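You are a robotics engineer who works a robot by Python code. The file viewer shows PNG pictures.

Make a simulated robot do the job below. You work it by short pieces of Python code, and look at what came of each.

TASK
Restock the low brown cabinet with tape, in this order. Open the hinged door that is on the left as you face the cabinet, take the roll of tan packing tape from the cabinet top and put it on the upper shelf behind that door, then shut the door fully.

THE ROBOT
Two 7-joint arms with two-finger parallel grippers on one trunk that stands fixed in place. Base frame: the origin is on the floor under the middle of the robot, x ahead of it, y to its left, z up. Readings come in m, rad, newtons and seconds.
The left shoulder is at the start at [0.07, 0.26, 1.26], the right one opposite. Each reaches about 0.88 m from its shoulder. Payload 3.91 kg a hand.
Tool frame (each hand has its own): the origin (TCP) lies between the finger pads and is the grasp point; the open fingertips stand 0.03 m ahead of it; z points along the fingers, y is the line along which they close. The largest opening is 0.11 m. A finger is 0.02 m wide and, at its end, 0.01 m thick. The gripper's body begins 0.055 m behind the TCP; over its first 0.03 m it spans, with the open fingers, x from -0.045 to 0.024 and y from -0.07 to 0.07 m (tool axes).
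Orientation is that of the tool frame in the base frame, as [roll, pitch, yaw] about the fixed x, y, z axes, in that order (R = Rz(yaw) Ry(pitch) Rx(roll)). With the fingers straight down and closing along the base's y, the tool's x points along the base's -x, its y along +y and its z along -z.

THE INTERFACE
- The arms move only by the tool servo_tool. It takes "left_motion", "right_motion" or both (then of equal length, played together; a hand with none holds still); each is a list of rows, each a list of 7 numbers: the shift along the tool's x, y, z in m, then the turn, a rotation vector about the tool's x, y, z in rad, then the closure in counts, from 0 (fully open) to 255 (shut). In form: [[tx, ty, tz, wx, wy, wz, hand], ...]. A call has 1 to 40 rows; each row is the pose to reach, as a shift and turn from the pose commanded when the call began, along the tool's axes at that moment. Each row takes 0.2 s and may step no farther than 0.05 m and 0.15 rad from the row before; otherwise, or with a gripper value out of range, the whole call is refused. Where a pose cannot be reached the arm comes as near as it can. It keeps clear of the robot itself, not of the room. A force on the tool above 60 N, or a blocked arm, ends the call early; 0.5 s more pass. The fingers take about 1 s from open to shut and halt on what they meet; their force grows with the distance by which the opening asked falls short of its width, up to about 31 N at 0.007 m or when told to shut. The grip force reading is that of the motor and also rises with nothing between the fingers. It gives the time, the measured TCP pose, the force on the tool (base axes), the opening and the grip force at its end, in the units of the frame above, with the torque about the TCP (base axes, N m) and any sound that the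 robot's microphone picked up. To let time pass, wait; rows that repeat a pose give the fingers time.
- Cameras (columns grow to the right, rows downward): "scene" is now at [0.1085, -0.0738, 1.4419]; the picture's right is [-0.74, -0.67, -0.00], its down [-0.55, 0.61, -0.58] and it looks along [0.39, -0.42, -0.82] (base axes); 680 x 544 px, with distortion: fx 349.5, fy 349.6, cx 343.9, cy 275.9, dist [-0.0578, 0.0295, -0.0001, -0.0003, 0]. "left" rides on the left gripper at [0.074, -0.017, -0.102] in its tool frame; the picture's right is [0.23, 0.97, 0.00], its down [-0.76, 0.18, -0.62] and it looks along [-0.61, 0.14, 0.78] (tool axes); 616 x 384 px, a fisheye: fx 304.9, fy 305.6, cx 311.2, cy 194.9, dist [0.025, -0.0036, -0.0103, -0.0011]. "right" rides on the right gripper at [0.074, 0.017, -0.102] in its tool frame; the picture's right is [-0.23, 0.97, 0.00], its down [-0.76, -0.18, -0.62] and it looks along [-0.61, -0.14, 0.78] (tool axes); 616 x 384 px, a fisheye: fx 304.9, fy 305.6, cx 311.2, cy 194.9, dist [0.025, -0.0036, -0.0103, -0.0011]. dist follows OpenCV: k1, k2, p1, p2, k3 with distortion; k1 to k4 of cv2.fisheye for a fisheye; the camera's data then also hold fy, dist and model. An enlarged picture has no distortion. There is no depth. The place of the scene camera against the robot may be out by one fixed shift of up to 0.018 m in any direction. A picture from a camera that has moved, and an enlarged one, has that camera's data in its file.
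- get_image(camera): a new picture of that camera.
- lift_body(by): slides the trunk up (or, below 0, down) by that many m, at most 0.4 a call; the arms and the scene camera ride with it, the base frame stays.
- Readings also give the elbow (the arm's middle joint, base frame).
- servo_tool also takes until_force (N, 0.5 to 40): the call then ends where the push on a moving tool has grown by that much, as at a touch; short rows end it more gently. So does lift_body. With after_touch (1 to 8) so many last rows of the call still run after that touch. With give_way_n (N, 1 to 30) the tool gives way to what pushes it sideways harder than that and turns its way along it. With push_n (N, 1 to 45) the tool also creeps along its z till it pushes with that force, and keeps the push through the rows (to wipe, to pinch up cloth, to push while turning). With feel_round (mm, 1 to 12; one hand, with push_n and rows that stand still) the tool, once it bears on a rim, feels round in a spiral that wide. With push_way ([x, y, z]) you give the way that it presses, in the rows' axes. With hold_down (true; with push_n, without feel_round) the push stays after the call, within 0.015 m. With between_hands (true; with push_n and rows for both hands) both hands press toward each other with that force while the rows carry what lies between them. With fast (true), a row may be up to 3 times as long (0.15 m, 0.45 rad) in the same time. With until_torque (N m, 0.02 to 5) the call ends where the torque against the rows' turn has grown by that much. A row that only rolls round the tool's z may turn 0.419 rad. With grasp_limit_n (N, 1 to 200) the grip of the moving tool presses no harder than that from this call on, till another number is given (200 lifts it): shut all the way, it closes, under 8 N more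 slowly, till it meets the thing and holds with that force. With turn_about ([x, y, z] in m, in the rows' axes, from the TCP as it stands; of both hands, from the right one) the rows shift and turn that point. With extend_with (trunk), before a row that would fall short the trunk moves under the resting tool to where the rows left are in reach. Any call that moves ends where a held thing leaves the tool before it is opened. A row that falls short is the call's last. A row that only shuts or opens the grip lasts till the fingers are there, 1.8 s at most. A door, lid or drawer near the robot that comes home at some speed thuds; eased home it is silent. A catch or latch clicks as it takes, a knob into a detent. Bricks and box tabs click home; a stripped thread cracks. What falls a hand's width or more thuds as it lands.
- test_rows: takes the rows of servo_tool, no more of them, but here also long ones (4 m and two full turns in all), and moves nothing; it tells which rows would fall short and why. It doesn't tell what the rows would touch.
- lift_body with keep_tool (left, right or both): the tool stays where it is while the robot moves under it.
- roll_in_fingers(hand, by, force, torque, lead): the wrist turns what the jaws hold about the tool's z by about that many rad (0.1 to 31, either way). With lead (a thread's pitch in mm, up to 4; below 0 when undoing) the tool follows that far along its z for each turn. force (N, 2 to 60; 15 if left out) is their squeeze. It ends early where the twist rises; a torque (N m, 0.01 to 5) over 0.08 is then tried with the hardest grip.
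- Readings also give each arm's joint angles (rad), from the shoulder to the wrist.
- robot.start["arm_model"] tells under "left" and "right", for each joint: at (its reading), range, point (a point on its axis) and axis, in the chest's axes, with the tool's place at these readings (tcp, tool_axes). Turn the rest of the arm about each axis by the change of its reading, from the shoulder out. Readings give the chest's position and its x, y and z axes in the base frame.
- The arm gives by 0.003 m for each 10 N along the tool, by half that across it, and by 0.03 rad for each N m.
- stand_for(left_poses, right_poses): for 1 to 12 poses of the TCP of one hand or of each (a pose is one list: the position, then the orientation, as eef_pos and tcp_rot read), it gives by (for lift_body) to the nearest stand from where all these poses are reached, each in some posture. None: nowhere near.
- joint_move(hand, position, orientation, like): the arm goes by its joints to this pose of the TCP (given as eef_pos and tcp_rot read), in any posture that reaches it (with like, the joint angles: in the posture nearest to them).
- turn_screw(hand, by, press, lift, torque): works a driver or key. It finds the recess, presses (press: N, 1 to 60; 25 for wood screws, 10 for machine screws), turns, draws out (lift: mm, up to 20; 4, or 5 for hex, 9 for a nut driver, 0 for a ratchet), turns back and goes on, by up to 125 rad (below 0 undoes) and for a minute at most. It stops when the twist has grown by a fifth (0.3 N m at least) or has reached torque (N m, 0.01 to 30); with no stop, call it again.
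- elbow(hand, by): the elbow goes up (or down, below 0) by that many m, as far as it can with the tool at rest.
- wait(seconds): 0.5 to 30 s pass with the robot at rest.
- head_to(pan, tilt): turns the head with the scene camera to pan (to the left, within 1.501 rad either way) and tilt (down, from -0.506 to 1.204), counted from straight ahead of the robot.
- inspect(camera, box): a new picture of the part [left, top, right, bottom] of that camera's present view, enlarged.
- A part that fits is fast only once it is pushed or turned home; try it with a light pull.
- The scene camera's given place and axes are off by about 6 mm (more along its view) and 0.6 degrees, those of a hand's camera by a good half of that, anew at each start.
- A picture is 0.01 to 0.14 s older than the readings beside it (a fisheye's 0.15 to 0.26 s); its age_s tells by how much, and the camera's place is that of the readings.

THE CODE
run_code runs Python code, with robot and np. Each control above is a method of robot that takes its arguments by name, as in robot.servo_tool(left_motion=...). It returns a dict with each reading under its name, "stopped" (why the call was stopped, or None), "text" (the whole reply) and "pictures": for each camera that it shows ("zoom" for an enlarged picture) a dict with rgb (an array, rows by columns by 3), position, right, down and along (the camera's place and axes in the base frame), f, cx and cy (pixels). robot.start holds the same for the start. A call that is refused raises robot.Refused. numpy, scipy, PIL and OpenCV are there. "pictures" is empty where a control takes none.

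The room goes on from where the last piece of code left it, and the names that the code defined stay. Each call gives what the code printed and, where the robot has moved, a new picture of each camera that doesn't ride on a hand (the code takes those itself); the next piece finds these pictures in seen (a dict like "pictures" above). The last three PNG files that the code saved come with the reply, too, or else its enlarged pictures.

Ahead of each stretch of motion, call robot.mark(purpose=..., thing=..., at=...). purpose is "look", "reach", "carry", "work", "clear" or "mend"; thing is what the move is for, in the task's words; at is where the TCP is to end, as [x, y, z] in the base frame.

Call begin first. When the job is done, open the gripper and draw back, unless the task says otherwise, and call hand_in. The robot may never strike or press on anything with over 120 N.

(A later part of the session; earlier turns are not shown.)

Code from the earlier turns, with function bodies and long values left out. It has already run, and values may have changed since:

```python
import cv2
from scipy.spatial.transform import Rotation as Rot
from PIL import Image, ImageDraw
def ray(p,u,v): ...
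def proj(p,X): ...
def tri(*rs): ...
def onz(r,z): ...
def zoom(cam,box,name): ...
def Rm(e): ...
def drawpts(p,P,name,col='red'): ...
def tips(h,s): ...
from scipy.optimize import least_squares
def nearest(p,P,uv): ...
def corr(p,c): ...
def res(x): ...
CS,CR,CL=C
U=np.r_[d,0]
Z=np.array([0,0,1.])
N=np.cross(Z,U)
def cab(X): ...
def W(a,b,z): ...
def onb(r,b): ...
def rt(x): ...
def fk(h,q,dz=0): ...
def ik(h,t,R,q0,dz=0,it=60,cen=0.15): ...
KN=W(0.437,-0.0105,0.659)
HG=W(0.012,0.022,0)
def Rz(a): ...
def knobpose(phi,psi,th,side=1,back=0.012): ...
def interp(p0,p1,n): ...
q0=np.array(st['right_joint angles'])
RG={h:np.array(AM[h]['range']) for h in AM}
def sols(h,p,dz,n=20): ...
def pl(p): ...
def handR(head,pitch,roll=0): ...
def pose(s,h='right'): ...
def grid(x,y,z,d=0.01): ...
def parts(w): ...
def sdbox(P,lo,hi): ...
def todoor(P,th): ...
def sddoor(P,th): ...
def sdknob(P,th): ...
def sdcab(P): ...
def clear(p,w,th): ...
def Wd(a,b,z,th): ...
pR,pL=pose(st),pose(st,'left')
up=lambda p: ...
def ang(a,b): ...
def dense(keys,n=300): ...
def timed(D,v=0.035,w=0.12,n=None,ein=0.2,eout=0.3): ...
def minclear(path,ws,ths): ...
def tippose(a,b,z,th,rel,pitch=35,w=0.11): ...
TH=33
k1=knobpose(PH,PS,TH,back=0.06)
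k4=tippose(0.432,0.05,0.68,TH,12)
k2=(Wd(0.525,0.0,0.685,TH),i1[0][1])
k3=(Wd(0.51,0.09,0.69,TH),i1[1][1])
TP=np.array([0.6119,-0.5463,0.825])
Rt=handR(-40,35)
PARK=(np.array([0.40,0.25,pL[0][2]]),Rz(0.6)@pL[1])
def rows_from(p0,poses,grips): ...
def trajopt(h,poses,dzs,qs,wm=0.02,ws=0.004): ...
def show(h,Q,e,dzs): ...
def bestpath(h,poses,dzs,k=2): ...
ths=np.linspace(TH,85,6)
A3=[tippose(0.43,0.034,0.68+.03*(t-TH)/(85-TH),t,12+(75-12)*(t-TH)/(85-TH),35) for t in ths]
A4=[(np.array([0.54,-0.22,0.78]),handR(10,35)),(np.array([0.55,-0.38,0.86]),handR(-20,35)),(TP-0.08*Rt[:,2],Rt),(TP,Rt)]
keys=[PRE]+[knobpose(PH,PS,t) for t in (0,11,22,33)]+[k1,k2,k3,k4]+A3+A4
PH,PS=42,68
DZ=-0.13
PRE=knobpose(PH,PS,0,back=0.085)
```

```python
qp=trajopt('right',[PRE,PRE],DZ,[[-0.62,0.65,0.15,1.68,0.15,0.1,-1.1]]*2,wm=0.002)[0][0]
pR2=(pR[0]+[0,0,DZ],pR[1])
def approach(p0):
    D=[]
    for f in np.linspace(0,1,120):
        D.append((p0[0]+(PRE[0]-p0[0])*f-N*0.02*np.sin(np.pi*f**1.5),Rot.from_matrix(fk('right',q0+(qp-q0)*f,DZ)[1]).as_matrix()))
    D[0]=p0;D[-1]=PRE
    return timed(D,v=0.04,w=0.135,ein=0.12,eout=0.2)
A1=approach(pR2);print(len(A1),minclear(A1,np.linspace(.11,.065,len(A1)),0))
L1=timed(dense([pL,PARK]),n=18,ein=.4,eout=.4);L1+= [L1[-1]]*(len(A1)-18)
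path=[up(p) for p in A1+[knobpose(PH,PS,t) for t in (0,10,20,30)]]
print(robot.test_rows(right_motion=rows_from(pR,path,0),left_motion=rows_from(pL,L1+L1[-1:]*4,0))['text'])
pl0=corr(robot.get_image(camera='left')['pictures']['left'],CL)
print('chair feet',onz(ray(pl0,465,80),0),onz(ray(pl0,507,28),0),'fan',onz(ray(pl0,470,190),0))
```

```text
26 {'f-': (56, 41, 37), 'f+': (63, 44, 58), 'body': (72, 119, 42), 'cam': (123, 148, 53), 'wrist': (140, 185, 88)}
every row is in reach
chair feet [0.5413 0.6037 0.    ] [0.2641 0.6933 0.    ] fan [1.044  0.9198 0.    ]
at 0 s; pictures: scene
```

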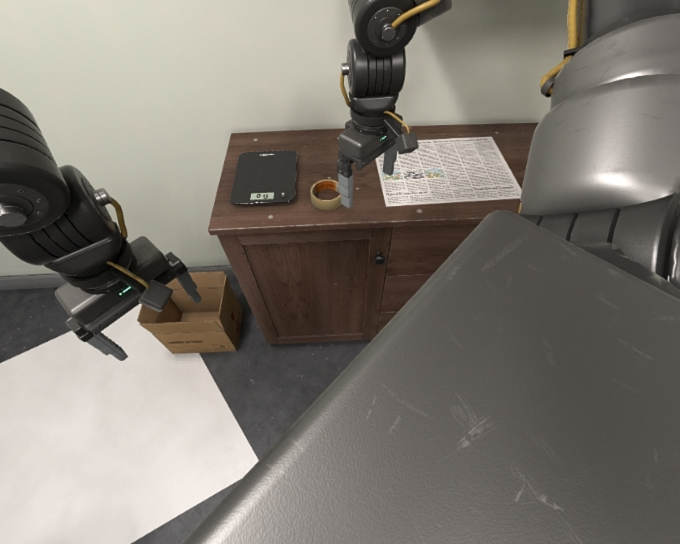

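```python
def brief(r,h='right'):
    print('stopped:',r['stopped'],'t',r['time'],'pos',r[h+'_eef_pos'],'cab',cab(r[h+'_eef_pos']).round(4),'F',r[h+'_force'],'T',r[h+'_torque'],'w',r[h+'_grip_width'],'gf',r[h+'_gripper_force'],'q',r[h+'_joint angles'],'elb',r[h+'_elbow'],'chest',r.get('chest position'))
    for l in r['text'].split('\n'):
        if not l.startswith(('left_','right_','time','chest','head','trunk')): print('  >',l)
def cnt(w): return 255*(1-np.array(w)/0.11)
def pic(cam,name=None):
    p=robot.get_image(camera=cam)['pictures'][cam];Image.fromarray(p['rgb']).save((name or cam)+'.png');return p
robot.mark(purpose='reach',thing='knob of the left hinged door',at=list(map(float,knobpose(PH,PS,0)[0])))
r=robot.lift_body(by=DZ);brief(r)
p0=pose(r);l0=pose(r,'left');A1=approach(p0)
PARK=(np.array([0.40,0.25,l0[0][2]]),PARK[1])
L1=timed(dense([l0,PARK]),n=18,ein=.4,eout=.4);L1+= [L1[-1]]*(len(A1)-18)
ws=np.interp(np.linspace(0,1,len(A1)),[0,.4,1],[.11,.065,.065])
rr=rows_from(p0,A1,cnt(ws));ll=rows_from(l0,L1,0)
t=robot.test_rows(right_motion=rr+rows_from(p0,[knobpose(PH,PS,t) for t in (0,10,20,30)],0),left_motion=ll+ll[-1:]*4)['text'];print(t)
if t.startswith('every'):
    r=robot.servo_tool(right_motion=rr,left_motion=ll);brief(r);brief(r,'left');pr=pic('right')
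```

```text
stopped: None t 2.2 pos [0.4208, -0.4726, 0.8972] cab [ 0.3832 -0.094   0.8972] F [-0.4, -0.3, 0.2] T [-0.01, 0.03, -0.02] w 0.1103 gf 0.0 q [-0.717, 2.175, 0.379, 2.039, -0.998, 0.208, 2.428] elb [0.2387, -0.5661, 1.2806] chest [-0.0014, -0.0064, 1.1321]
every row is in reach
stopped: None t 8.5 pos [0.3609, -0.5621, 0.6787] cab [ 0.4887 -0.0724  0.6787] F [0.4, 0.1, -0.2] T [-0.01, -0.08, 0.0] w 0.0651 gf 0.0 q [-0.586, 0.435, 0.464, 1.705, -0.222, 0.129, -1.33] elb [-0.094, -0.4325, 0.8328] chest [0.0005, -0.0073, 1.1309]
  > left joints allow a turn about the tool's z of: [0.524, -5.411]
  > right joints allow a turn about the tool's z of: [4.887, -2.094]
stopped: None t 8.5 pos [0.4007, 0.2503, 0.9017] cab [-0.1107 -0.6223  0.9017] F [-0.7, 0.0, 0.2] T [0.01, -0.02, 0.0] w 0.1096 gf 0.0 q [2.0, 0.677, -2.051, 2.34, -1.192, 0.101, -2.513] elb [0.3582, 0.4757, 1.2463] chest [0.0005, -0.0073, 1.1309]
  > left joints allow a turn about the tool's z of: [0.524, -5.411]
  > right joints allow a turn about the tool's z of: [4.887, -2.094]
at 8 s; pictures: scene, right.png
```

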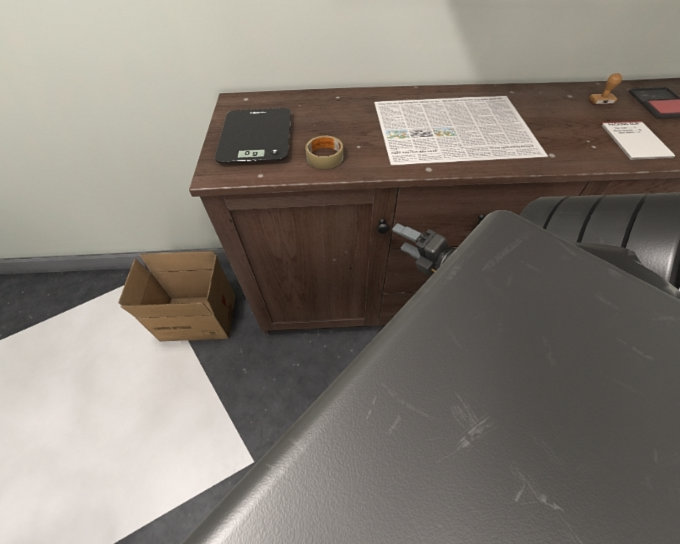

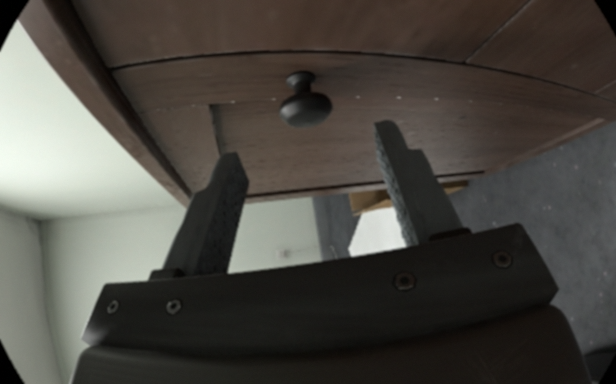

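```python
zk2=zoom('right',[250,45,360,155],'zk2');zk3=zoom('scene',[365,200,445,264],'zk3')
czk2,czk3=corr(zk2,CR),corr(zk3,CS)
ring=[KN+0.017*(np.cos(a)*U+np.sin(a)*Z) for a in np.linspace(0,6.28,13)]+[KN]+[W(0.437,0.014,0.659)+0.01*(np.cos(a)*U+np.sin(a)*Z) for a in np.linspace(0,6.28,13)]
drawpts(czk2,ring,'zk2');drawpts(czk3,ring+tips('right',r),'zk3');drawpts(corr(pr,CR),tips('right',r),'right')
```

```text
zk2 (616, 616, 3)
zk3 (545, 680, 3)
at 8 s; pictures: zk2.png, zk3.png, right.png
```

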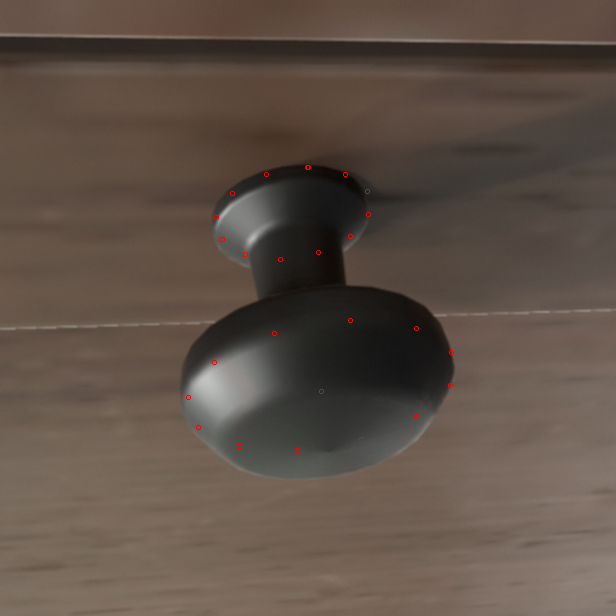

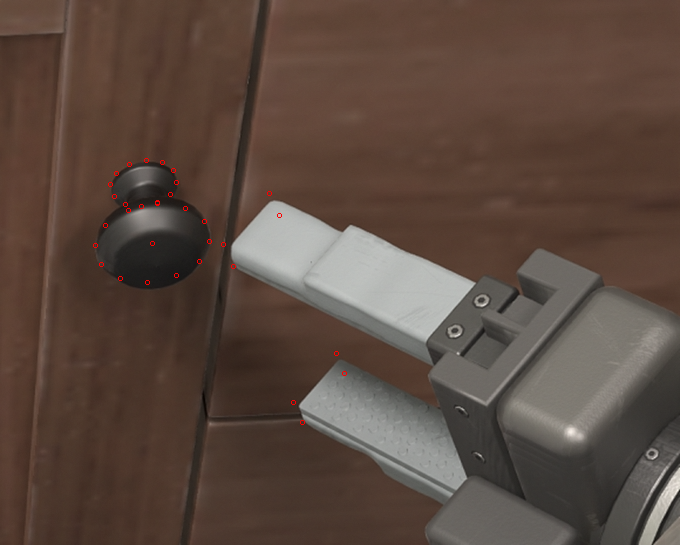

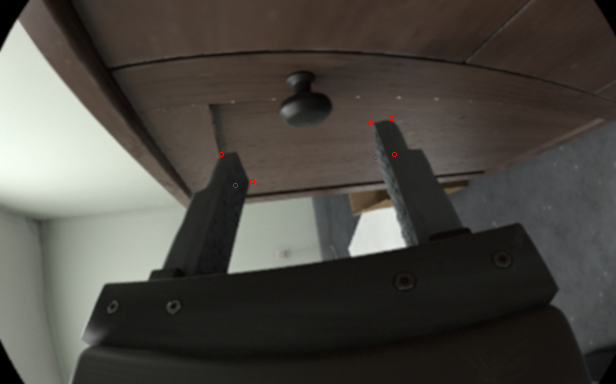

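```python
CMD=PRE
def go(path,grips,**kw):
    global CMD
    r=robot.servo_tool(right_motion=rows_from(CMD,path,grips),**kw);brief(r)
    m=pose(r);print('  off',(m[0]-path[-1][0]).round(4),round(ang(m[1],path[-1][1]),4))
    CMD=path[-1] if (r['stopped'] is None and 'give_way_n' not in kw and np.linalg.norm(m[0]-path[-1][0])<0.008) else m
    return r
G0=knobpose(PH,PS,0,back=0.012)
robot.mark(purpose='reach',thing='knob of the left hinged door',at=list(map(float,G0[0])))
P=timed(dense([PRE,G0]),v=0.022,ein=.3,eout=.6)
r=go(P+[G0],[cnt(.065)]*len(P)+[255]);pr=pic('right');zk3=zoom('scene',[355,195,435,259],'zk3')
```

```text
stopped: None t 10.9 pos [0.4309, -0.5694, 0.6621] cab [ 0.444  -0.018   0.6621] F [0.6, 2.1, 4.2] T [-0.15, 0.01, -0.07] w 0.0338 gf 31.1 q [-0.382, 0.48, 0.367, 1.541, -0.22, 0.099, -1.361] elb [-0.0277, -0.4474, 0.815] chest [-0.0004, -0.0064, 1.1306]
  > right joints allow a turn about the tool's z of: [5.061, -2.094]
  off [ 0.0013 -0.0007  0.0001] 0.0041
zk3 (545, 680, 3)
at 11 s; pictures: scene, right.png, zk3.png
```

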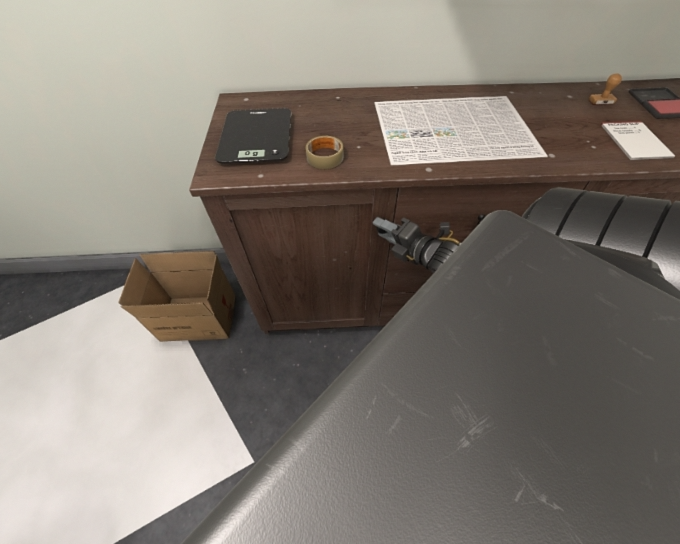

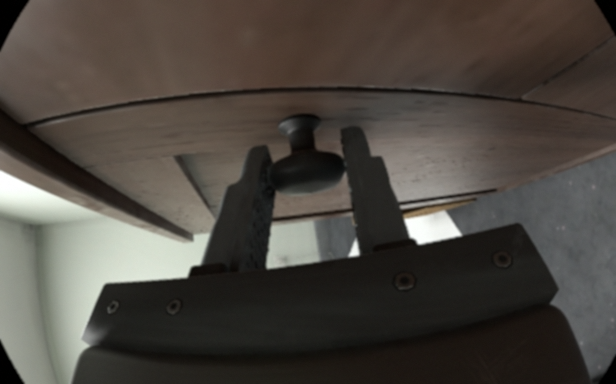

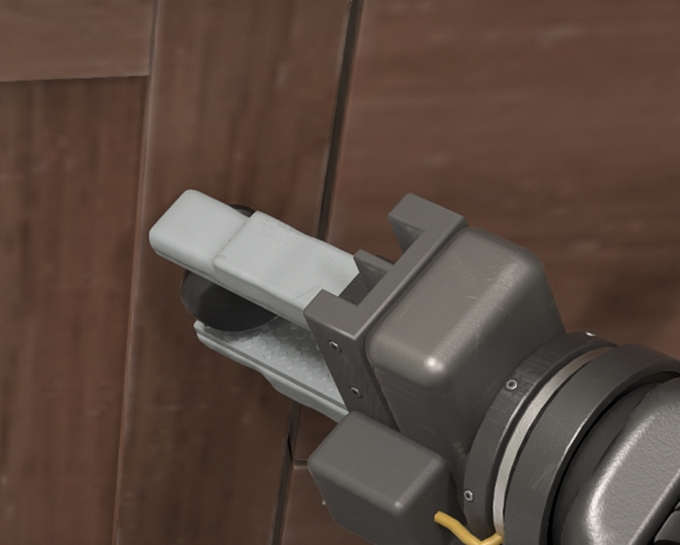

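```python
TH=30
def around(TH,g=None):
    g=g or knobpose(PH,PS,TH); k1=(g[0]-0.045*g[1][:,2]+Rz(-np.radians(TH))@U*0.008,g[1]); k4=tippose(0.432,0.05,0.68,TH,12)
    i1=interp(k1,k4,3)
    return [g,k1,(Wd(0.53,0.0,0.685,TH),i1[0][1]),(Wd(0.515,0.085,0.69,TH),i1[1][1]),k4]
def pushp(t,relend=75,THE=86): f=(t-TH)/(THE-TH); return tippose(0.43,0.034,0.68+.03*f,t,12+(relend-12)*f,35)
K=around(TH);A2=timed(dense(K));ws=np.interp(np.linspace(0,1,len(A2)),[0,.55,1],[.06,.06,.11]);print(len(A2),minclear(A2,ws,TH))
for relend in (60,70,80):
    path=[knobpose(PH,PS,t) for t in (10,20,30)]+K[1:]+[pushp(t,relend) for t in np.linspace(TH,86,6)]+A4
    print(relend,robot.test_rows(right_motion=rows_from(CMD,path,255))['text'])
print(robot.test_rows(right_motion=rows_from(CMD,[knobpose(PH,PS,t) for t in (10,20,30,33,36,39,42)],255))['text'])
```

```text
24 {'f-': (7, 7, 172), 'f+': (7, 8, 56), 'body': (25, 50, 54), 'cam': (84, 93, 71), 'wrist': (89, 119, 93)}
60 every row is in reach
70 every row is in reach
80 every row is in reach
every row is in reach
at 11 s; pictures: scene
```

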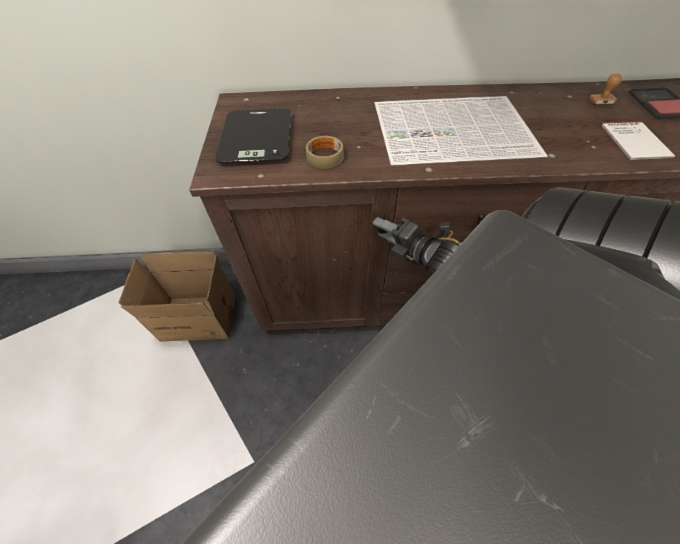

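```python
TH=35
P=timed([knobpose(PH,PS,t) for t in np.linspace(0,TH,100)],v=0.02,ein=.45,eout=.3);print(len(P))
robot.mark(purpose='work',thing='left hinged door, pull open',at=list(map(float,P[-1][0])))
r=go(P,255,give_way_n=10);pr=pic('right')
```

```text
22
stopped: stopped in row 16 (right hand): the arm was blocked (hand on something outside); the commanded pose is now the measured one t 14.5 pos [0.3463, -0.4204, 0.6613] cab [ 0.3995 -0.1835  0.6613] F [-1.8, -0.1, 5.7] T [-0.1, 0.1, 0.21] w 0.0338 gf 31.0 q [-0.538, -0.094, 0.239, 1.951, 0.236, -0.106, -1.801] elb [-0.0947, -0.2305, 0.7895] chest [-0.0017, -0.0078, 1.1305]
  > right joints allow a turn about the tool's z of: [0.698, -1.396]
  > stops so far: 1
  > stopped in row 16 (right hand): the arm was blocked (hand on something outside); the commanded pose is now the measured one
  off [ 0.0132 -0.0945 -0.0007] 0.2089
at 14 s; pictures: scene, right.png
```

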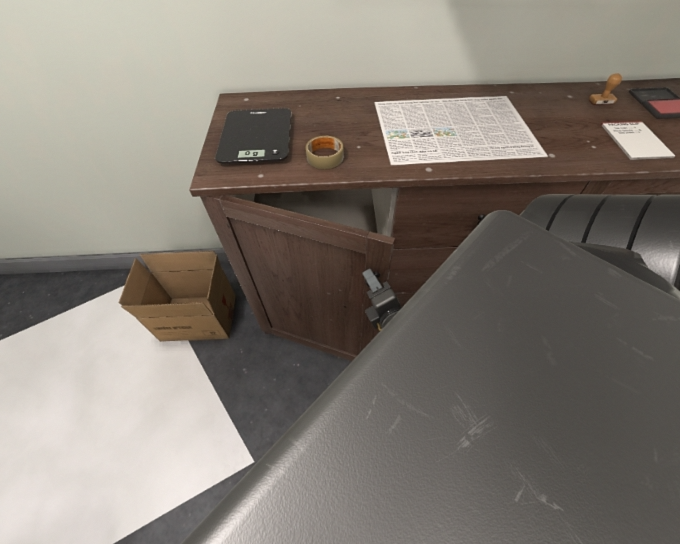

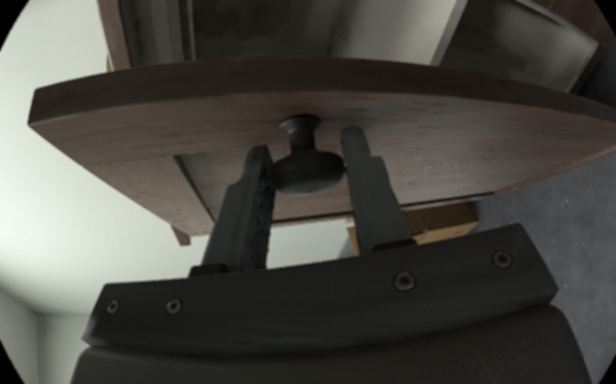

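```python
print(r['text'])
def doorang(t,t0):
    a,b=(t0-HG)[:2],(t-HG)[:2];return -np.degrees(np.arctan2(a[0]*b[1]-a[1]*b[0],a@b)),np.linalg.norm(b)-np.linalg.norm(a)
print(doorang(CMD[0],G0[0]),[round(doorang(p[0],G0[0])[0],1) for p in P])
print(Rot.from_matrix(CMD[1]@G0[1].T).as_rotvec()*57.3)
print(fk('right',r['right_joint angles'],DZ)[2])
th1=doorang(CMD[0],G0[0])[0]
print(robot.test_rows(right_motion=rows_from(CMD,[knobpose(PH,PS,t) for t in (24,26,28,30,32,34,36)],255))['text'])
za=zoom('right',[440,0,616,176],'za');zb=zoom('scene',[240,170,440,370],'zb');pic('left');
```

```text
time: 14.5
left_eef_pos: [0.3993, 0.2491, 0.9025]
left_tcp_rot: [-3.141, 0.001, -2.544]
left_force: [-0.6, -0.4, 0.2]
left_torque: [0.03, -0.02, -0.02]
left_grip_width: 0.1096
left_gripper_force: 0.0
left_joint angles: [2.002, 0.674, -2.049, 2.34, -1.192, 0.103, -2.508]
left_elbow: [0.3629, 0.4732, 1.2493]
right_eef_pos: [0.3463, -0.4204, 0.6613]
right_tcp_rot: [-1.838, -0.297, -1.993]
right_force: [-1.8, -0.1, 5.7]
right_torque: [-0.1, 0.1, 0.21]
right_grip_width: 0.0338
right_gripper_force: 31.0
right_joint angles: [-0.538, -0.094, 0.239, 1.951, 0.236, -0.106, -1.801]
right_elbow: [-0.0947, -0.2305, 0.7895]
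right joints allow a turn about the tool's z of: [0.698, -1.396]
trunk travel left (down, up): [-0.64, 0.3]
chest position: [-0.0017, -0.0078, 1.1305]
chest axes: [[1.0, 0.0006, 0.0008], [-0.0006, 1.0, 0.0068], [-0.0008, -0.0068, 1.0]]
head pan, tilt: [-0.833, 0.949]
stops so far: 1
stopped in row 16 (right hand): the arm was blocked (hand on something outside); the commanded pose is now the measured one
(np.float64(22.467583613128674), np.float64(0.00414640622951401)) [np.float64(0.1), np.float64(0.5), np.float64(1.2), np.float64(2.1), np.float64(3.2), np.float64(4.6), np.float64(6.3), np.float64(8.2), np.float64(10.4), np.float64(12.8), np.float64(15.4), np.float64(17.9), np.float64(20.5), np.float64(23.0), np.float64(25.6), np.float64(28.1), np.float64(30.2), np.float64(31.9), np.float64(33.3), np.float64(34.2), np.float64(34.8), np.float64(35.0)]
[ -0.7993   0.3595 -23.0654]
[[ 0.0696 -0.1875  1.1304]
 [ 0.0696 -0.2598  1.1304]
 [ 0.0117 -0.2491  1.0333]
 [-0.098  -0.2316  0.7908]
 [ 0.1181 -0.2904  0.7225]
 [ 0.1854 -0.327   0.7111]
 [ 0.2319 -0.3529  0.6972]]
every row is in reach
za (616, 616, 3)
zb (545, 680, 3)
at 14 s; pictures: scene, za.png, zb.png, left.png
```

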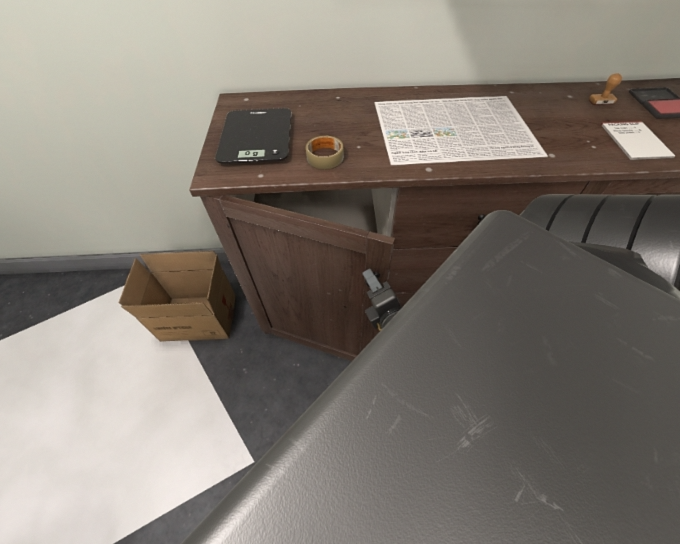

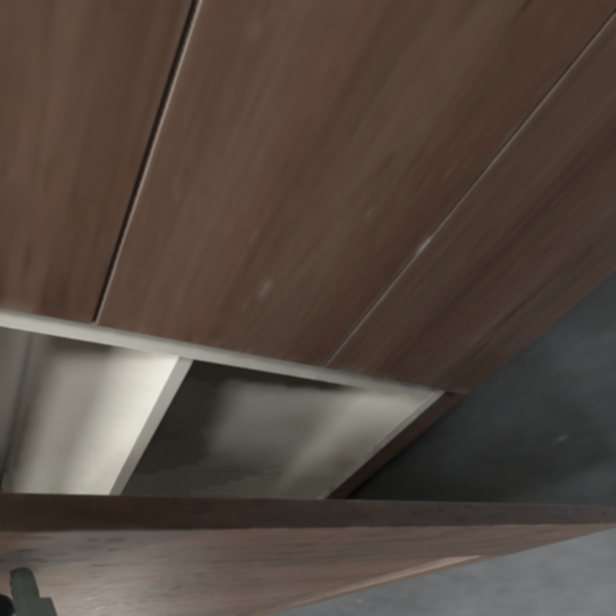

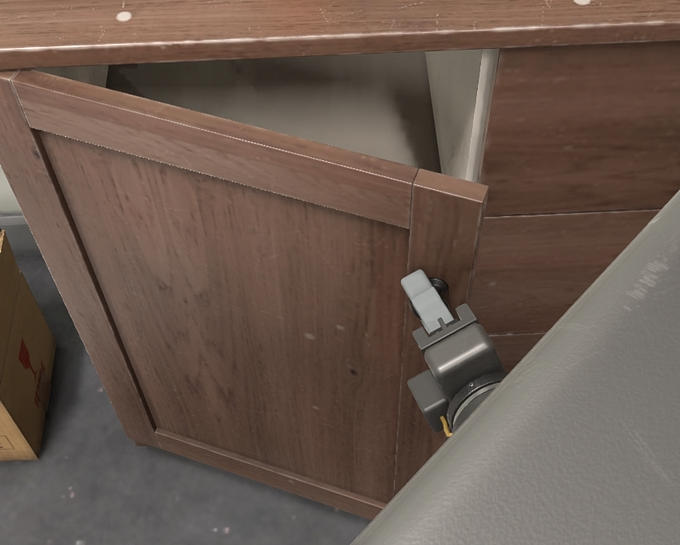

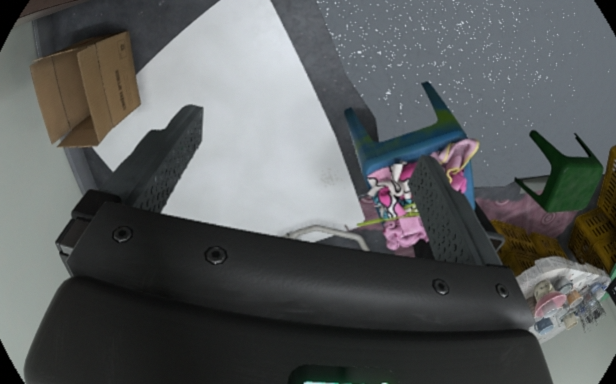

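```python
Gm=np.array([0.4309,-0.5694,0.6621])
HG=W(0.010,0.013,0); print(doorang(CMD[0],G0[0]),doorang(CMD[0],Gm))
czb=corr(zb,CS)
for uv in [(14,82),(411,183),(483,203),(488,186),(418,168),(19,70)]: print(uv,cab(onz(ray(czb,*uv),0.775)),todoor(onz(ray(czb,*uv),0.775)[None],22.55))
cza=corr(za,CR)
for uv in [(178,358),(110,494),(192,360),(440,392)]: print(uv,cab(onb(ray(cza,*uv),0.04)))
th1=doorang(CMD[0],Gm)[0]; c0=CMD
D=[(HG+Rz(-np.radians(t))@(c0[0]-HG)+Z*0.0005*t/12,c0[1]) for t in np.linspace(0,34-th1,40)]
P=timed(D,v=0.018,ein=.35,eout=.4)
print(len(P),robot.test_rows(right_motion=rows_from(CMD,P,255))['text'])
robot.mark(purpose='work',thing='left hinged door, pull open',at=list(map(float,P[-1][0])))
r=go(P,255);pr=pic('right');print(doorang(pose(r)[0],Gm))
```

```text
(np.float64(22.5034886605344), np.float64(0.000558238442480874)) (np.float64(22.681037097246296), np.float64(0.00108697323349205))
(14, 82) [ 0.0632 -0.0104  0.775 ] [[0.0681 0.0118 0.775 ]]
(411, 183) [ 0.3791 -0.1376  0.775 ] [[0.4086 0.0154 0.775 ]]
(483, 203) [ 0.4304 -0.16    0.775 ] [[0.4646 0.0144 0.775 ]]
(488, 186) [ 0.4362 -0.1438  0.775 ] [[0.4637 0.0317 0.775 ]]
(418, 168) [ 0.3856 -0.1229  0.775 ] [[0.409  0.0315 0.775 ]]
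(19, 70) [0.0651 0.0039 0.775 ] [[0.0644 0.0257 0.775 ]]
(178, 358) [0.4573 0.04   0.4428]
(110, 494) [0.3364 0.04   0.4399]
(192, 360) [0.4575 0.04   0.4279]
(440, 392) [0.4648 0.04   0.0768]
8 every row is in reach
stopped: None t 16.5 pos [0.3256, -0.3353, 0.6605] cab [ 0.3544 -0.2586  0.6605] F [-4.4, -0.7, 1.2] T [0.33, 0.65, -0.4] w 0.0339 gf 31.1 q [-0.609, -0.143, -0.054, 1.99, 0.504, -0.038, -1.923] elb [-0.1187, -0.2032, 0.8047] chest [0.001, -0.0065, 1.1323]
  > right joints allow a turn about the tool's z of: [0.0, -1.222]
  > stops so far: 1
  off [-0.0025  0.001  -0.0013] 0.0305
(np.float64(34.16911164468566), np.float64(0.003429512144094038))
at 17 s; pictures: scene, right.png
```

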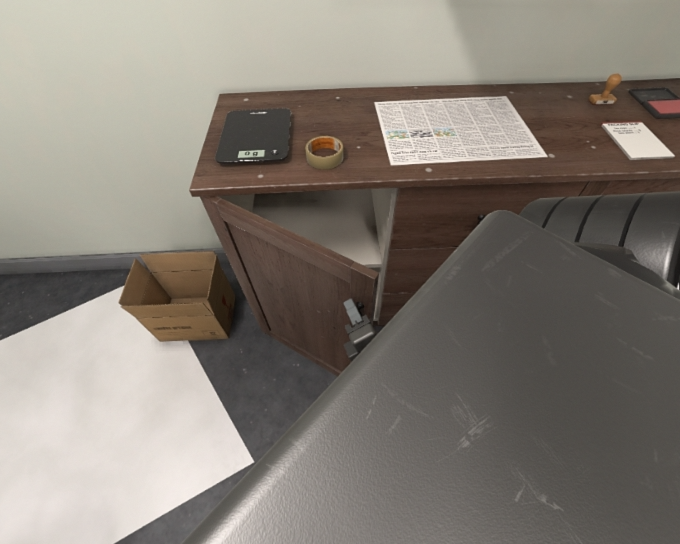

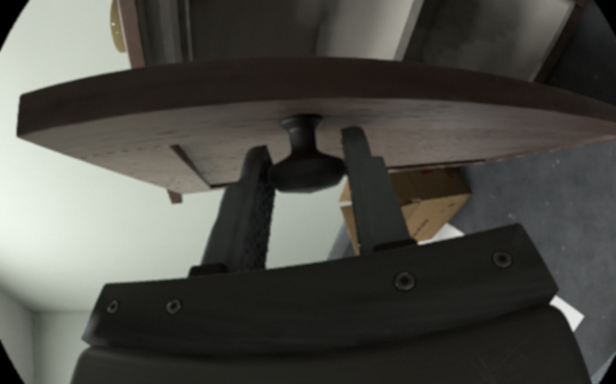

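```python
TH=34;THE=86
g=CMD;k4=tippose(0.43,0.055,0.68,TH,14);I=interp(g,k4,10)
K=[g,(g[0]+Rz(-np.radians(TH))@(U*0.05-N*0.002)+Z*.004,I[0][1]),(Wd(0.53,0.02,0.675,TH),I[3][1]),(Wd(0.51,0.09,0.688,TH),I[6][1]),k4]
A2=timed(dense(K),v=0.03,w=0.13,ein=.15,eout=.15);ws2=np.interp(np.linspace(0,1,len(A2)),[0,.55,1],[.06,.06,.11]);print(len(A2),minclear(A2,ws2,TH),minclear(A2[4:],ws2[4:],TH))
def pushp(t,relend=68): 
    f=max(0,(t-TH+2.86)/(THE-TH+2.86)); return tippose(0.43,0.034,0.68+.03*f,t,(14-2.86)+(relend-11.14)*f,35)
tt=np.linspace(TH-2.86,THE,100);D3=[pushp(t) for t in tt];print(np.linalg.norm(D3[0][0]-k4[0]),ang(D3[0][1],k4[1]))
A3=timed(D3,v=0.028,ein=.25,eout=.45);print(len(A3),minclear(D3[::10],.11,tt[::10]))
print(robot.test_rows(right_motion=rows_from(CMD,A2+A3[1::2]+A4,0))['text'])
robot.mark(purpose='clear',thing='knob of the left hinged door',at=list(map(float,g[0])))
r=go([g],cnt(0.06));pr=pic('right')
```

```text
18 {'f-': (9, 3, 195), 'f+': (2, 8, 82), 'body': (28, 49, 78), 'cam': (87, 94, 96), 'wrist': (93, 119, 121)} {'f-': (16, 23, 195), 'f+': (38, 49, 82), 'body': (28, 79, 78), 'cam': (90, 158, 96), 'wrist': (93, 150, 121)}
0.0015725044000352152 0.0
23 {'f-': (-8, 19, 195), 'f+': (46, 124, 81), 'body': (16, 67, 77), 'cam': (68, 144, 95), 'wrist': (76, 138, 120)}
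every row is in reach
stopped: None t 18.1 pos [0.3257, -0.3349, 0.6608] cab [ 0.354  -0.2588  0.6608] F [0.2, 0.3, 0.0] T [0.01, 0.01, -0.04] w 0.0602 gf 0.1 q [-0.611, -0.147, -0.054, 1.995, 0.506, -0.049, -1.923] elb [-0.1176, -0.2031, 0.8057] chest [0.0014, -0.0066, 1.1323]
  > right joints allow a turn about the tool's z of: [0.175, -1.222]
  > stops so far: 1
  off [-0.0024  0.0014 -0.001 ] 0.0394
at 18 s; pictures: scene, right.png
```

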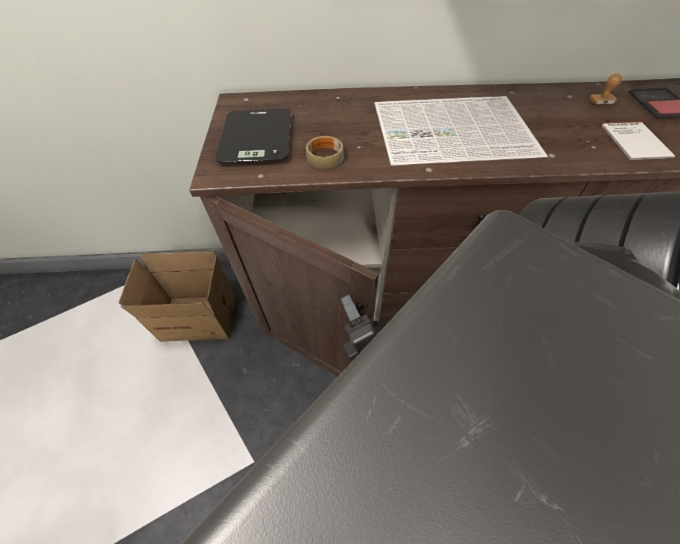

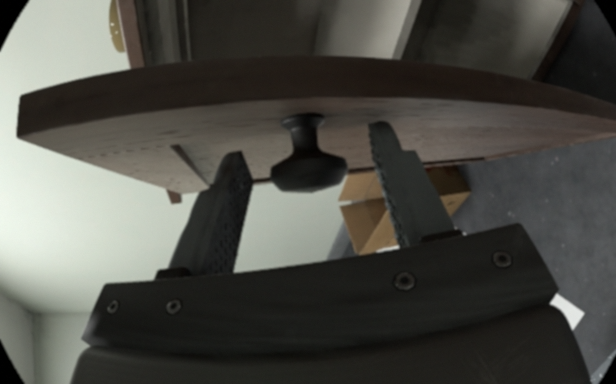

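```python
CMD=pose(r);g=CMD;THE=84;I=interp(g,k4,10)
K=[g,(g[0]+Rz(-np.radians(TH))@(U*0.05-N*0.005)+Z*.004,I[0][1]),(Wd(0.533,0.02,0.675,TH),I[3][1]),(Wd(0.51,0.09,0.688,TH),I[6][1]),k4]
tt=np.linspace(TH-2.86,THE,100);D3=[pushp(t) for t in tt]
A2=timed(dense(K),v=0.03,w=0.13,ein=.15,eout=.1);ws2=np.interp(np.linspace(0,1,len(A2)),[0,.5,.92],[.06,.06,.11])
A3=timed(D3,v=0.03,ein=.2,eout=.45)
print(len(A2),len(A3),minclear(A2,ws2,TH))
rr=rows_from(CMD,A2+A3,list(cnt(ws2))+[0]*len(A3))
t=robot.test_rows(right_motion=rr)['text'];print(t)
if t.startswith('every'):
    robot.mark(purpose='work',thing='left hinged door, push wide open',at=list(map(float,A3[-1][0])))
    r=go(A2+A3,list(cnt(ws2))+[0]*len(A3));pr=pic('right')
```

```text
17 20 {'f-': (10, 1, 196), 'f+': (5, 10, 82), 'body': (28, 51, 78), 'cam': (90, 96, 96), 'wrist': (93, 121, 121)}
every row is in reach
stopped: None t 26.4 pos [0.4352, -0.1007, 0.723] cab [ 0.1115 -0.3484  0.723 ] F [-0.7, -0.2, 0.5] T [0.0, -0.01, -0.03] w 0.11 gf 0.0 q [-0.124, 0.276, -0.538, 2.147, -0.047, -0.929, -2.96] elb [0.0504, -0.3476, 0.7631] chest [0.0014, -0.0066, 1.1323]
  > right joints allow a turn about the tool's z of: [3.491, -0.175]
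  > stops so far: 1
  off [-0.0013  0.0026 -0.0013] 0.0358
at 26 s; pictures: scene, right.png
```

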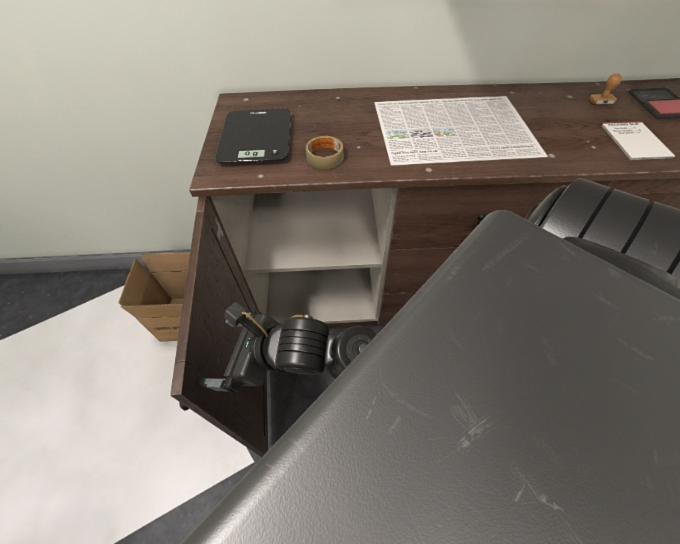

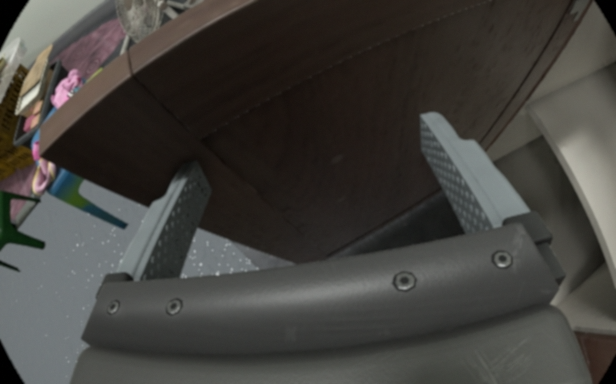

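```python
print(Rot.from_matrix(CMD[1].T@pose(r)[1]).as_rotvec())
zi=zoom('scene',[160,170,420,430],'zi');zt3=zoom('scene',[295,128,355,176],'zt3');zj=zoom('right',[476,0,616,320],'zj')
czi,czt3,czj=corr(zi,CS),corr(zt3,CS),corr(zj,CR)
ringT=lambda c,zs:[np.array([c[0]+.0432*np.cos(a),c[1]+.0432*np.sin(a),z]) for a in np.linspace(0,6.28,25) for z in zs]
drawpts(czt3,ringT((0.6119,-0.5463),(0.8011,0.8308)),'zt3')
```

```text
[-0.0042  0.0129 -0.0331]
zi (545, 680, 3)
zt3 (545, 680, 3)
zj (616, 616, 3)
at 26 s; pictures: zi.png, zj.png, zt3.png
```

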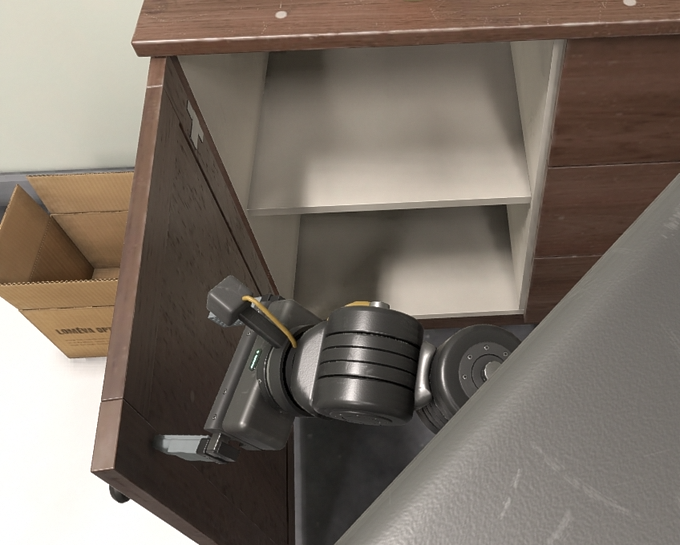

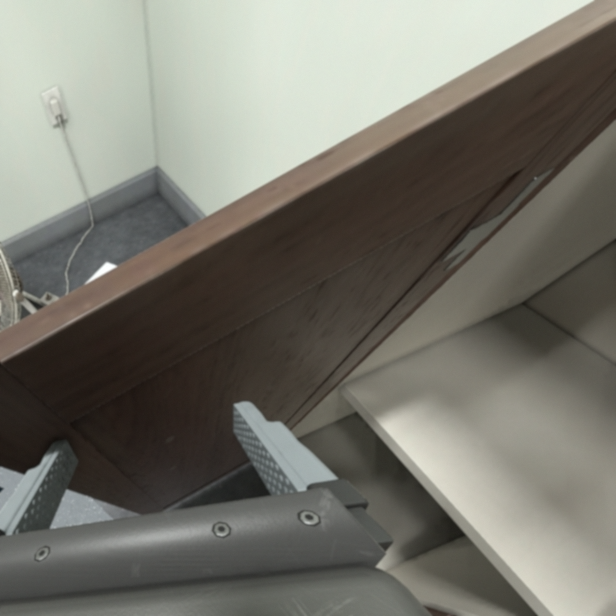

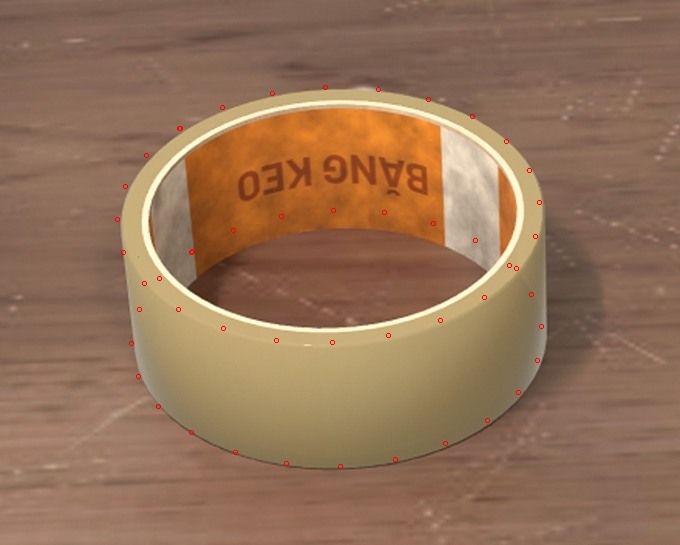

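```python
X,e=tri(ray(czi,247,210),ray(czj,339,387));print('shelf FL',cab(X),e)
X,e=tri(ray(czi,531,196),ray(cza,178,358));print('shelf FR',cab(X),e)
for a in [(czj,523,304),(czj,339,387),(czj,570,615),(czi,247,210),(czi,531,196)]: print(cab(onz(ray(*a),0.44)))
X=onz(ray(czi,91,471),0.775);print('door',cab(X),doorang(X,W(0.4646,0.0144,0)))
TC=np.array([0.6113,-0.5467,0.8236])
def tapepose(c,head,pitch=35): R=handR(head,pitch); return c-0.012*R[:,2],R
cur=pose(r)
for head in (-45,-35,-25):
    GT=tapepose(TC,head);PT=(GT[0]-0.07*GT[1][:,2]+Z*0.015,GT[1])
    I=interp(cur,PT,10)
    K=[cur,(np.array([0.485,-0.225,0.79]),I[2][1]),(np.array([0.52,-0.37,0.875]),I[6][1]),PT]
    A4=timed(dense(K),v=0.04,w=0.13);print(head,len(A4),minclear(A4[2:],.11,85))
    LZ=0.27
    K2=[GT,(GT[0]+Z*0.035-N*0.03,GT[1]),tapepose(W(0.29,-0.075,0.84),head),tapepose(W(0.29,-0.085,0.78),head),tapepose(W(0.28,0.05,0.50+LZ),head),tapepose(W(0.28,0.16,0.463+LZ),head)]
    print(robot.test_rows(right_motion=rows_from(cur,A4+K2,0))['text'])
```

```text
shelf FL [0.0046 0.0955 0.3649] [0.0011, 0.0011]
shelf FR [0.4564 0.0449 0.4384] [0.0003, 0.0003]
[0.0285 0.3858 0.44  ]
[0.0294 0.0255 0.44  ]
[0.4321 0.0543 0.44  ]
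[0.0283 0.0402 0.44  ]
[0.4559 0.0435 0.44  ]
door [ 0.0523 -0.4409  0.775 ] (np.float64(84.84906027206576), np.float64(0.0012366831834078607))
-45 16 {'f-': (12, 71, 58), 'f+': (69, 180, 58), 'body': (64, 131, 90), 'cam': (118, 210, 179), 'wrist': (136, 204, 151)}
right hand would fall short: row 7, 8, 9, 10, 11, 12, 13, 17 (row 7: joint 7 at its end (1 is at the shoulder); short by 0.036 m and 0.105 rad; another posture of the arm reaches the last pose; with extend_with the robot looks for a place from which the rows are in reach)
-35 16 {'f-': (13, 71, 58), 'f+': (68, 180, 58), 'body': (65, 133, 83), 'cam': (119, 211, 178), 'wrist': (138, 206, 148)}
right hand would fall short: row 8, 9, 10, 11, 19, 20 (row 8: the arm can't take that pose from this posture; short by 0.016 m and 0.035 rad; another posture of the arm reaches the last pose; with extend_with the robot looks for a place from which the rows are in reach)
-25 16 {'f-': (15, 72, 58), 'f+': (68, 181, 57), 'body': (67, 135, 79), 'cam': (120, 212, 178), 'wrist': (140, 208, 141)}
right hand would fall short: row 20 (row 20: joint 3, 5 at its end (1 is at the shoulder); short by 0.031 m and 0.0 rad; another posture of the arm reaches the last pose; with extend_with the robot looks for a place from which the rows are in reach)
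at 26 s; pictures: scene
```

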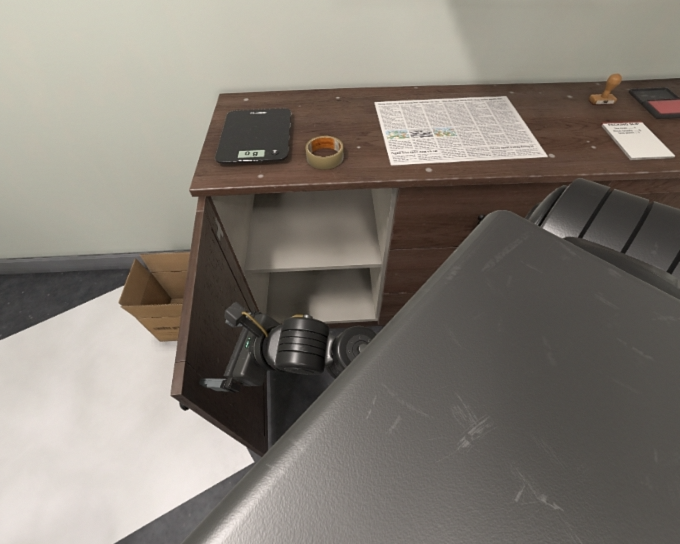

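```python
qc=np.array(r['right_joint angles'])
def follow(keys,q,dz):
    qs=[]
    for p in keys: q=trajopt('right',[p,p],dz,[q,q])[0][0]; qs.append(q)
    Q,c,e=trajopt('right',keys,dz,qs);show('right',Q,e,dz);return Q
for head in (-20,-12,-5):
    GT=tapepose(TC,head);PT=(GT[0]-0.07*GT[1][:,2]+Z*0.015,GT[1])
    I=interp(cur,PT,10)
    K=[cur,(np.array([0.47,-0.235,0.785]),I[1][1]),(np.array([0.51,-0.39,0.87]),I[5][1]),PT]
    A4=timed(dense(K),v=0.04,w=0.13);print(head,len(A4),minclear(A4[2:],.11,85))
    K2=[GT,(GT[0]+Z*0.035-N*0.03,GT[1]),tapepose(W(0.28,-0.075,0.84),head),tapepose(W(0.27,-0.085,0.78),head),tapepose(W(0.26,0.05,0.50+LZ),(head-30)/2),tapepose(W(0.25,0.16,0.463+LZ),-30)]
    print(robot.test_rows(right_motion=rows_from(cur,A4+K2,0))['text'])
    follow(K+K2,qc,DZ)
```

```text
-20 16 {'f-': (24, 75, 57), 'f+': (72, 180, 51), 'body': (77, 144, 78), 'cam': (126, 215, 178), 'wrist': (149, 215, 137)}
every row is in reach
0 [ 0.76  0.63 -1.91  2.14  0.85 -0.98 -2.53] err 0.000 marg 0.38 elb [ 0.28 -0.46  0.89] j5 [ 0.26 -0.24  0.81]
1 [ 0.92  1.01 -1.84  2.28  0.5  -0.96 -2.13] err 0.000 marg 0.23 elb [ 0.25 -0.56  0.99] j5 [ 0.29 -0.35  0.89]
2 [ 1.32  1.33 -1.78  2.29 -0.25 -0.94 -1.32] err 0.000 marg 0.23 elb [ 0.18 -0.62  1.09] j5 [ 0.32 -0.45  1.02]
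3 [ 1.48  1.38 -1.79  2.03 -0.53 -0.87 -1.  ] err 0.000 marg 0.48 elb [ 0.17 -0.63  1.11] j5 [ 0.36 -0.51  1.05]
4 [ 1.43  1.24 -1.92  1.76 -0.27 -0.75 -1.12] err 0.000 marg 0.64 elb [ 0.22 -0.61  1.1 ] j5 [ 0.41 -0.52  0.99]
5 [ 1.57  1.28 -1.97  1.91 -0.42 -0.83 -1.01] err 0.000 marg 0.60 elb [ 0.21 -0.61  1.12] j5 [ 0.39 -0.51  1.03]
6 [ 1.59  1.08 -2.08  2.28 -0.94 -1.26 -0.28] err 0.003 marg 0.23 elb [ 0.27 -0.58  1.12] j5 [ 0.36 -0.39  1.03]
7 [ 1.44  1.05 -2.25  2.19 -0.06 -1.33 -0.97] err 0.005 marg 0.32 elb [ 0.27 -0.58  1.08] j5 [ 0.34 -0.4   0.94]
8 [ 1.37  1.06 -2.02  1.76 -0.24 -0.99 -0.93] err 0.000 marg 0.55 elb [ 0.27 -0.58  1.08] j5 [ 0.43 -0.46  0.94]
9 [ 1.28  0.88 -1.96  1.23 -0.23 -0.69 -0.92] err 0.000 marg 0.61 elb [ 0.32 -0.53  1.04] j5 [ 0.5  -0.49  0.91]
-12 17 {'f-': (22, 70, 58), 'f+': (68, 174, 50), 'body': (75, 141, 77), 'cam': (122, 211, 177), 'wrist': (147, 213, 130)}
every row is in reach
0 [ 0.64  0.65 -1.74  2.14  0.74 -0.96 -2.57] err 0.000 marg 0.37 elb [ 0.26 -0.47  0.87] j5 [ 0.26 -0.24  0.81]
1 [ 0.76  1.04 -1.58  2.28  0.32 -0.92 -2.11] err 0.000 marg 0.23 elb [ 0.22 -0.57  0.97] j5 [ 0.29 -0.36  0.89]
2 [ 1.    1.36 -1.41  2.27 -0.29 -0.83 -1.43] err 0.000 marg 0.25 elb [ 0.16 -0.62  1.08] j5 [ 0.32 -0.46  1.01]
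3 [ 1.04  1.45 -1.32  2.   -0.43 -0.69 -1.26] err 0.000 marg 0.51 elb [ 0.14 -0.63  1.1 ] j5 [ 0.34 -0.54  1.04]
4 [ 0.96  1.29 -1.32  1.73 -0.28 -0.61 -1.4 ] err 0.000 marg 0.78 elb [ 0.18 -0.61  1.06] j5 [ 0.39 -0.55  0.98]
5 [ 0.98  1.34 -1.26  1.89 -0.42 -0.7  -1.3 ] err 0.000 marg 0.62 elb [ 0.17 -0.62  1.07] j5 [ 0.38 -0.53  1.02]
6 [ 0.85  1.3  -1.29  2.28 -0.36 -1.14 -1.22] err 0.001 marg 0.23 elb [ 0.17 -0.62  1.05] j5 [ 0.32 -0.44  0.99]
7 [ 0.58  1.19 -1.29  2.18  0.3  -1.12 -1.8 ] err 0.001 marg 0.33 elb [ 0.17 -0.6   0.99] j5 [ 0.3  -0.42  0.9 ]
8 [ 0.69  1.1  -1.1   1.77 -0.2  -0.95 -1.45] err 0.000 marg 0.75 elb [ 0.21 -0.58  0.99] j5 [ 0.4  -0.48  0.92]
9 [ 0.81  0.89 -1.09  1.23 -0.19 -0.77 -1.51] err 0.000 marg 1.19 elb [ 0.27 -0.54  0.96] j5 [ 0.49 -0.5   0.88]
-5 17 {'f-': (22, 71, 58), 'f+': (68, 175, 49), 'body': (76, 142, 77), 'cam': (123, 212, 177), 'wrist': (148, 214, 124)}
every row is in reach
0 [ 0.57  0.66 -1.64  2.14  0.68 -0.96 -2.59] err 0.001 marg 0.37 elb [ 0.24 -0.47  0.86] j5 [ 0.26 -0.24  0.81]
1 [ 0.66  1.04 -1.44  2.28  0.21 -0.89 -2.1 ] err 0.000 marg 0.24 elb [ 0.21 -0.57  0.96] j5 [ 0.29 -0.36  0.9 ]
2 [ 0.83  1.38 -1.21  2.25 -0.31 -0.73 -1.5 ] err 0.000 marg 0.27 elb [ 0.15 -0.63  1.07] j5 [ 0.32 -0.47  1.01]
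3 [ 0.8   1.49 -1.09  1.95 -0.37 -0.51 -1.4 ] err 0.000 marg 0.56 elb [ 0.12 -0.63  1.1 ] j5 [ 0.33 -0.56  1.04]
4 [ 0.72  1.29 -1.02  1.7  -0.32 -0.47 -1.55] err 0.000 marg 0.82 elb [ 0.17 -0.62  1.04] j5 [ 0.39 -0.56  0.98]
5 [ 0.68  1.34 -0.91  1.86 -0.43 -0.55 -1.46] err 0.000 marg 0.66 elb [ 0.15 -0.62  1.06] j5 [ 0.37 -0.55  1.02]
6 [ 0.49  1.32 -0.9   2.27 -0.31 -0.97 -1.44] err 0.000 marg 0.25 elb [ 0.14 -0.62  1.03] j5 [ 0.31 -0.46  0.99]
7 [ 0.28  1.18 -0.87  2.17  0.07 -0.97 -1.82] err 0.000 marg 0.34 elb [ 0.13 -0.6   0.98] j5 [ 0.29 -0.44  0.91]
8 [ 0.46  1.04 -0.76  1.76 -0.23 -0.89 -1.64] err 0.000 marg 0.75 elb [ 0.18 -0.58  0.95] j5 [ 0.39 -0.48  0.91]
9 [ 0.66  0.82 -0.8   1.23 -0.16 -0.79 -1.75] err 0.000 marg 1.20 elb [ 0.25 -0.52  0.93] j5 [ 0.48 -0.5   0.87]
at 26 s; pictures: scene
```

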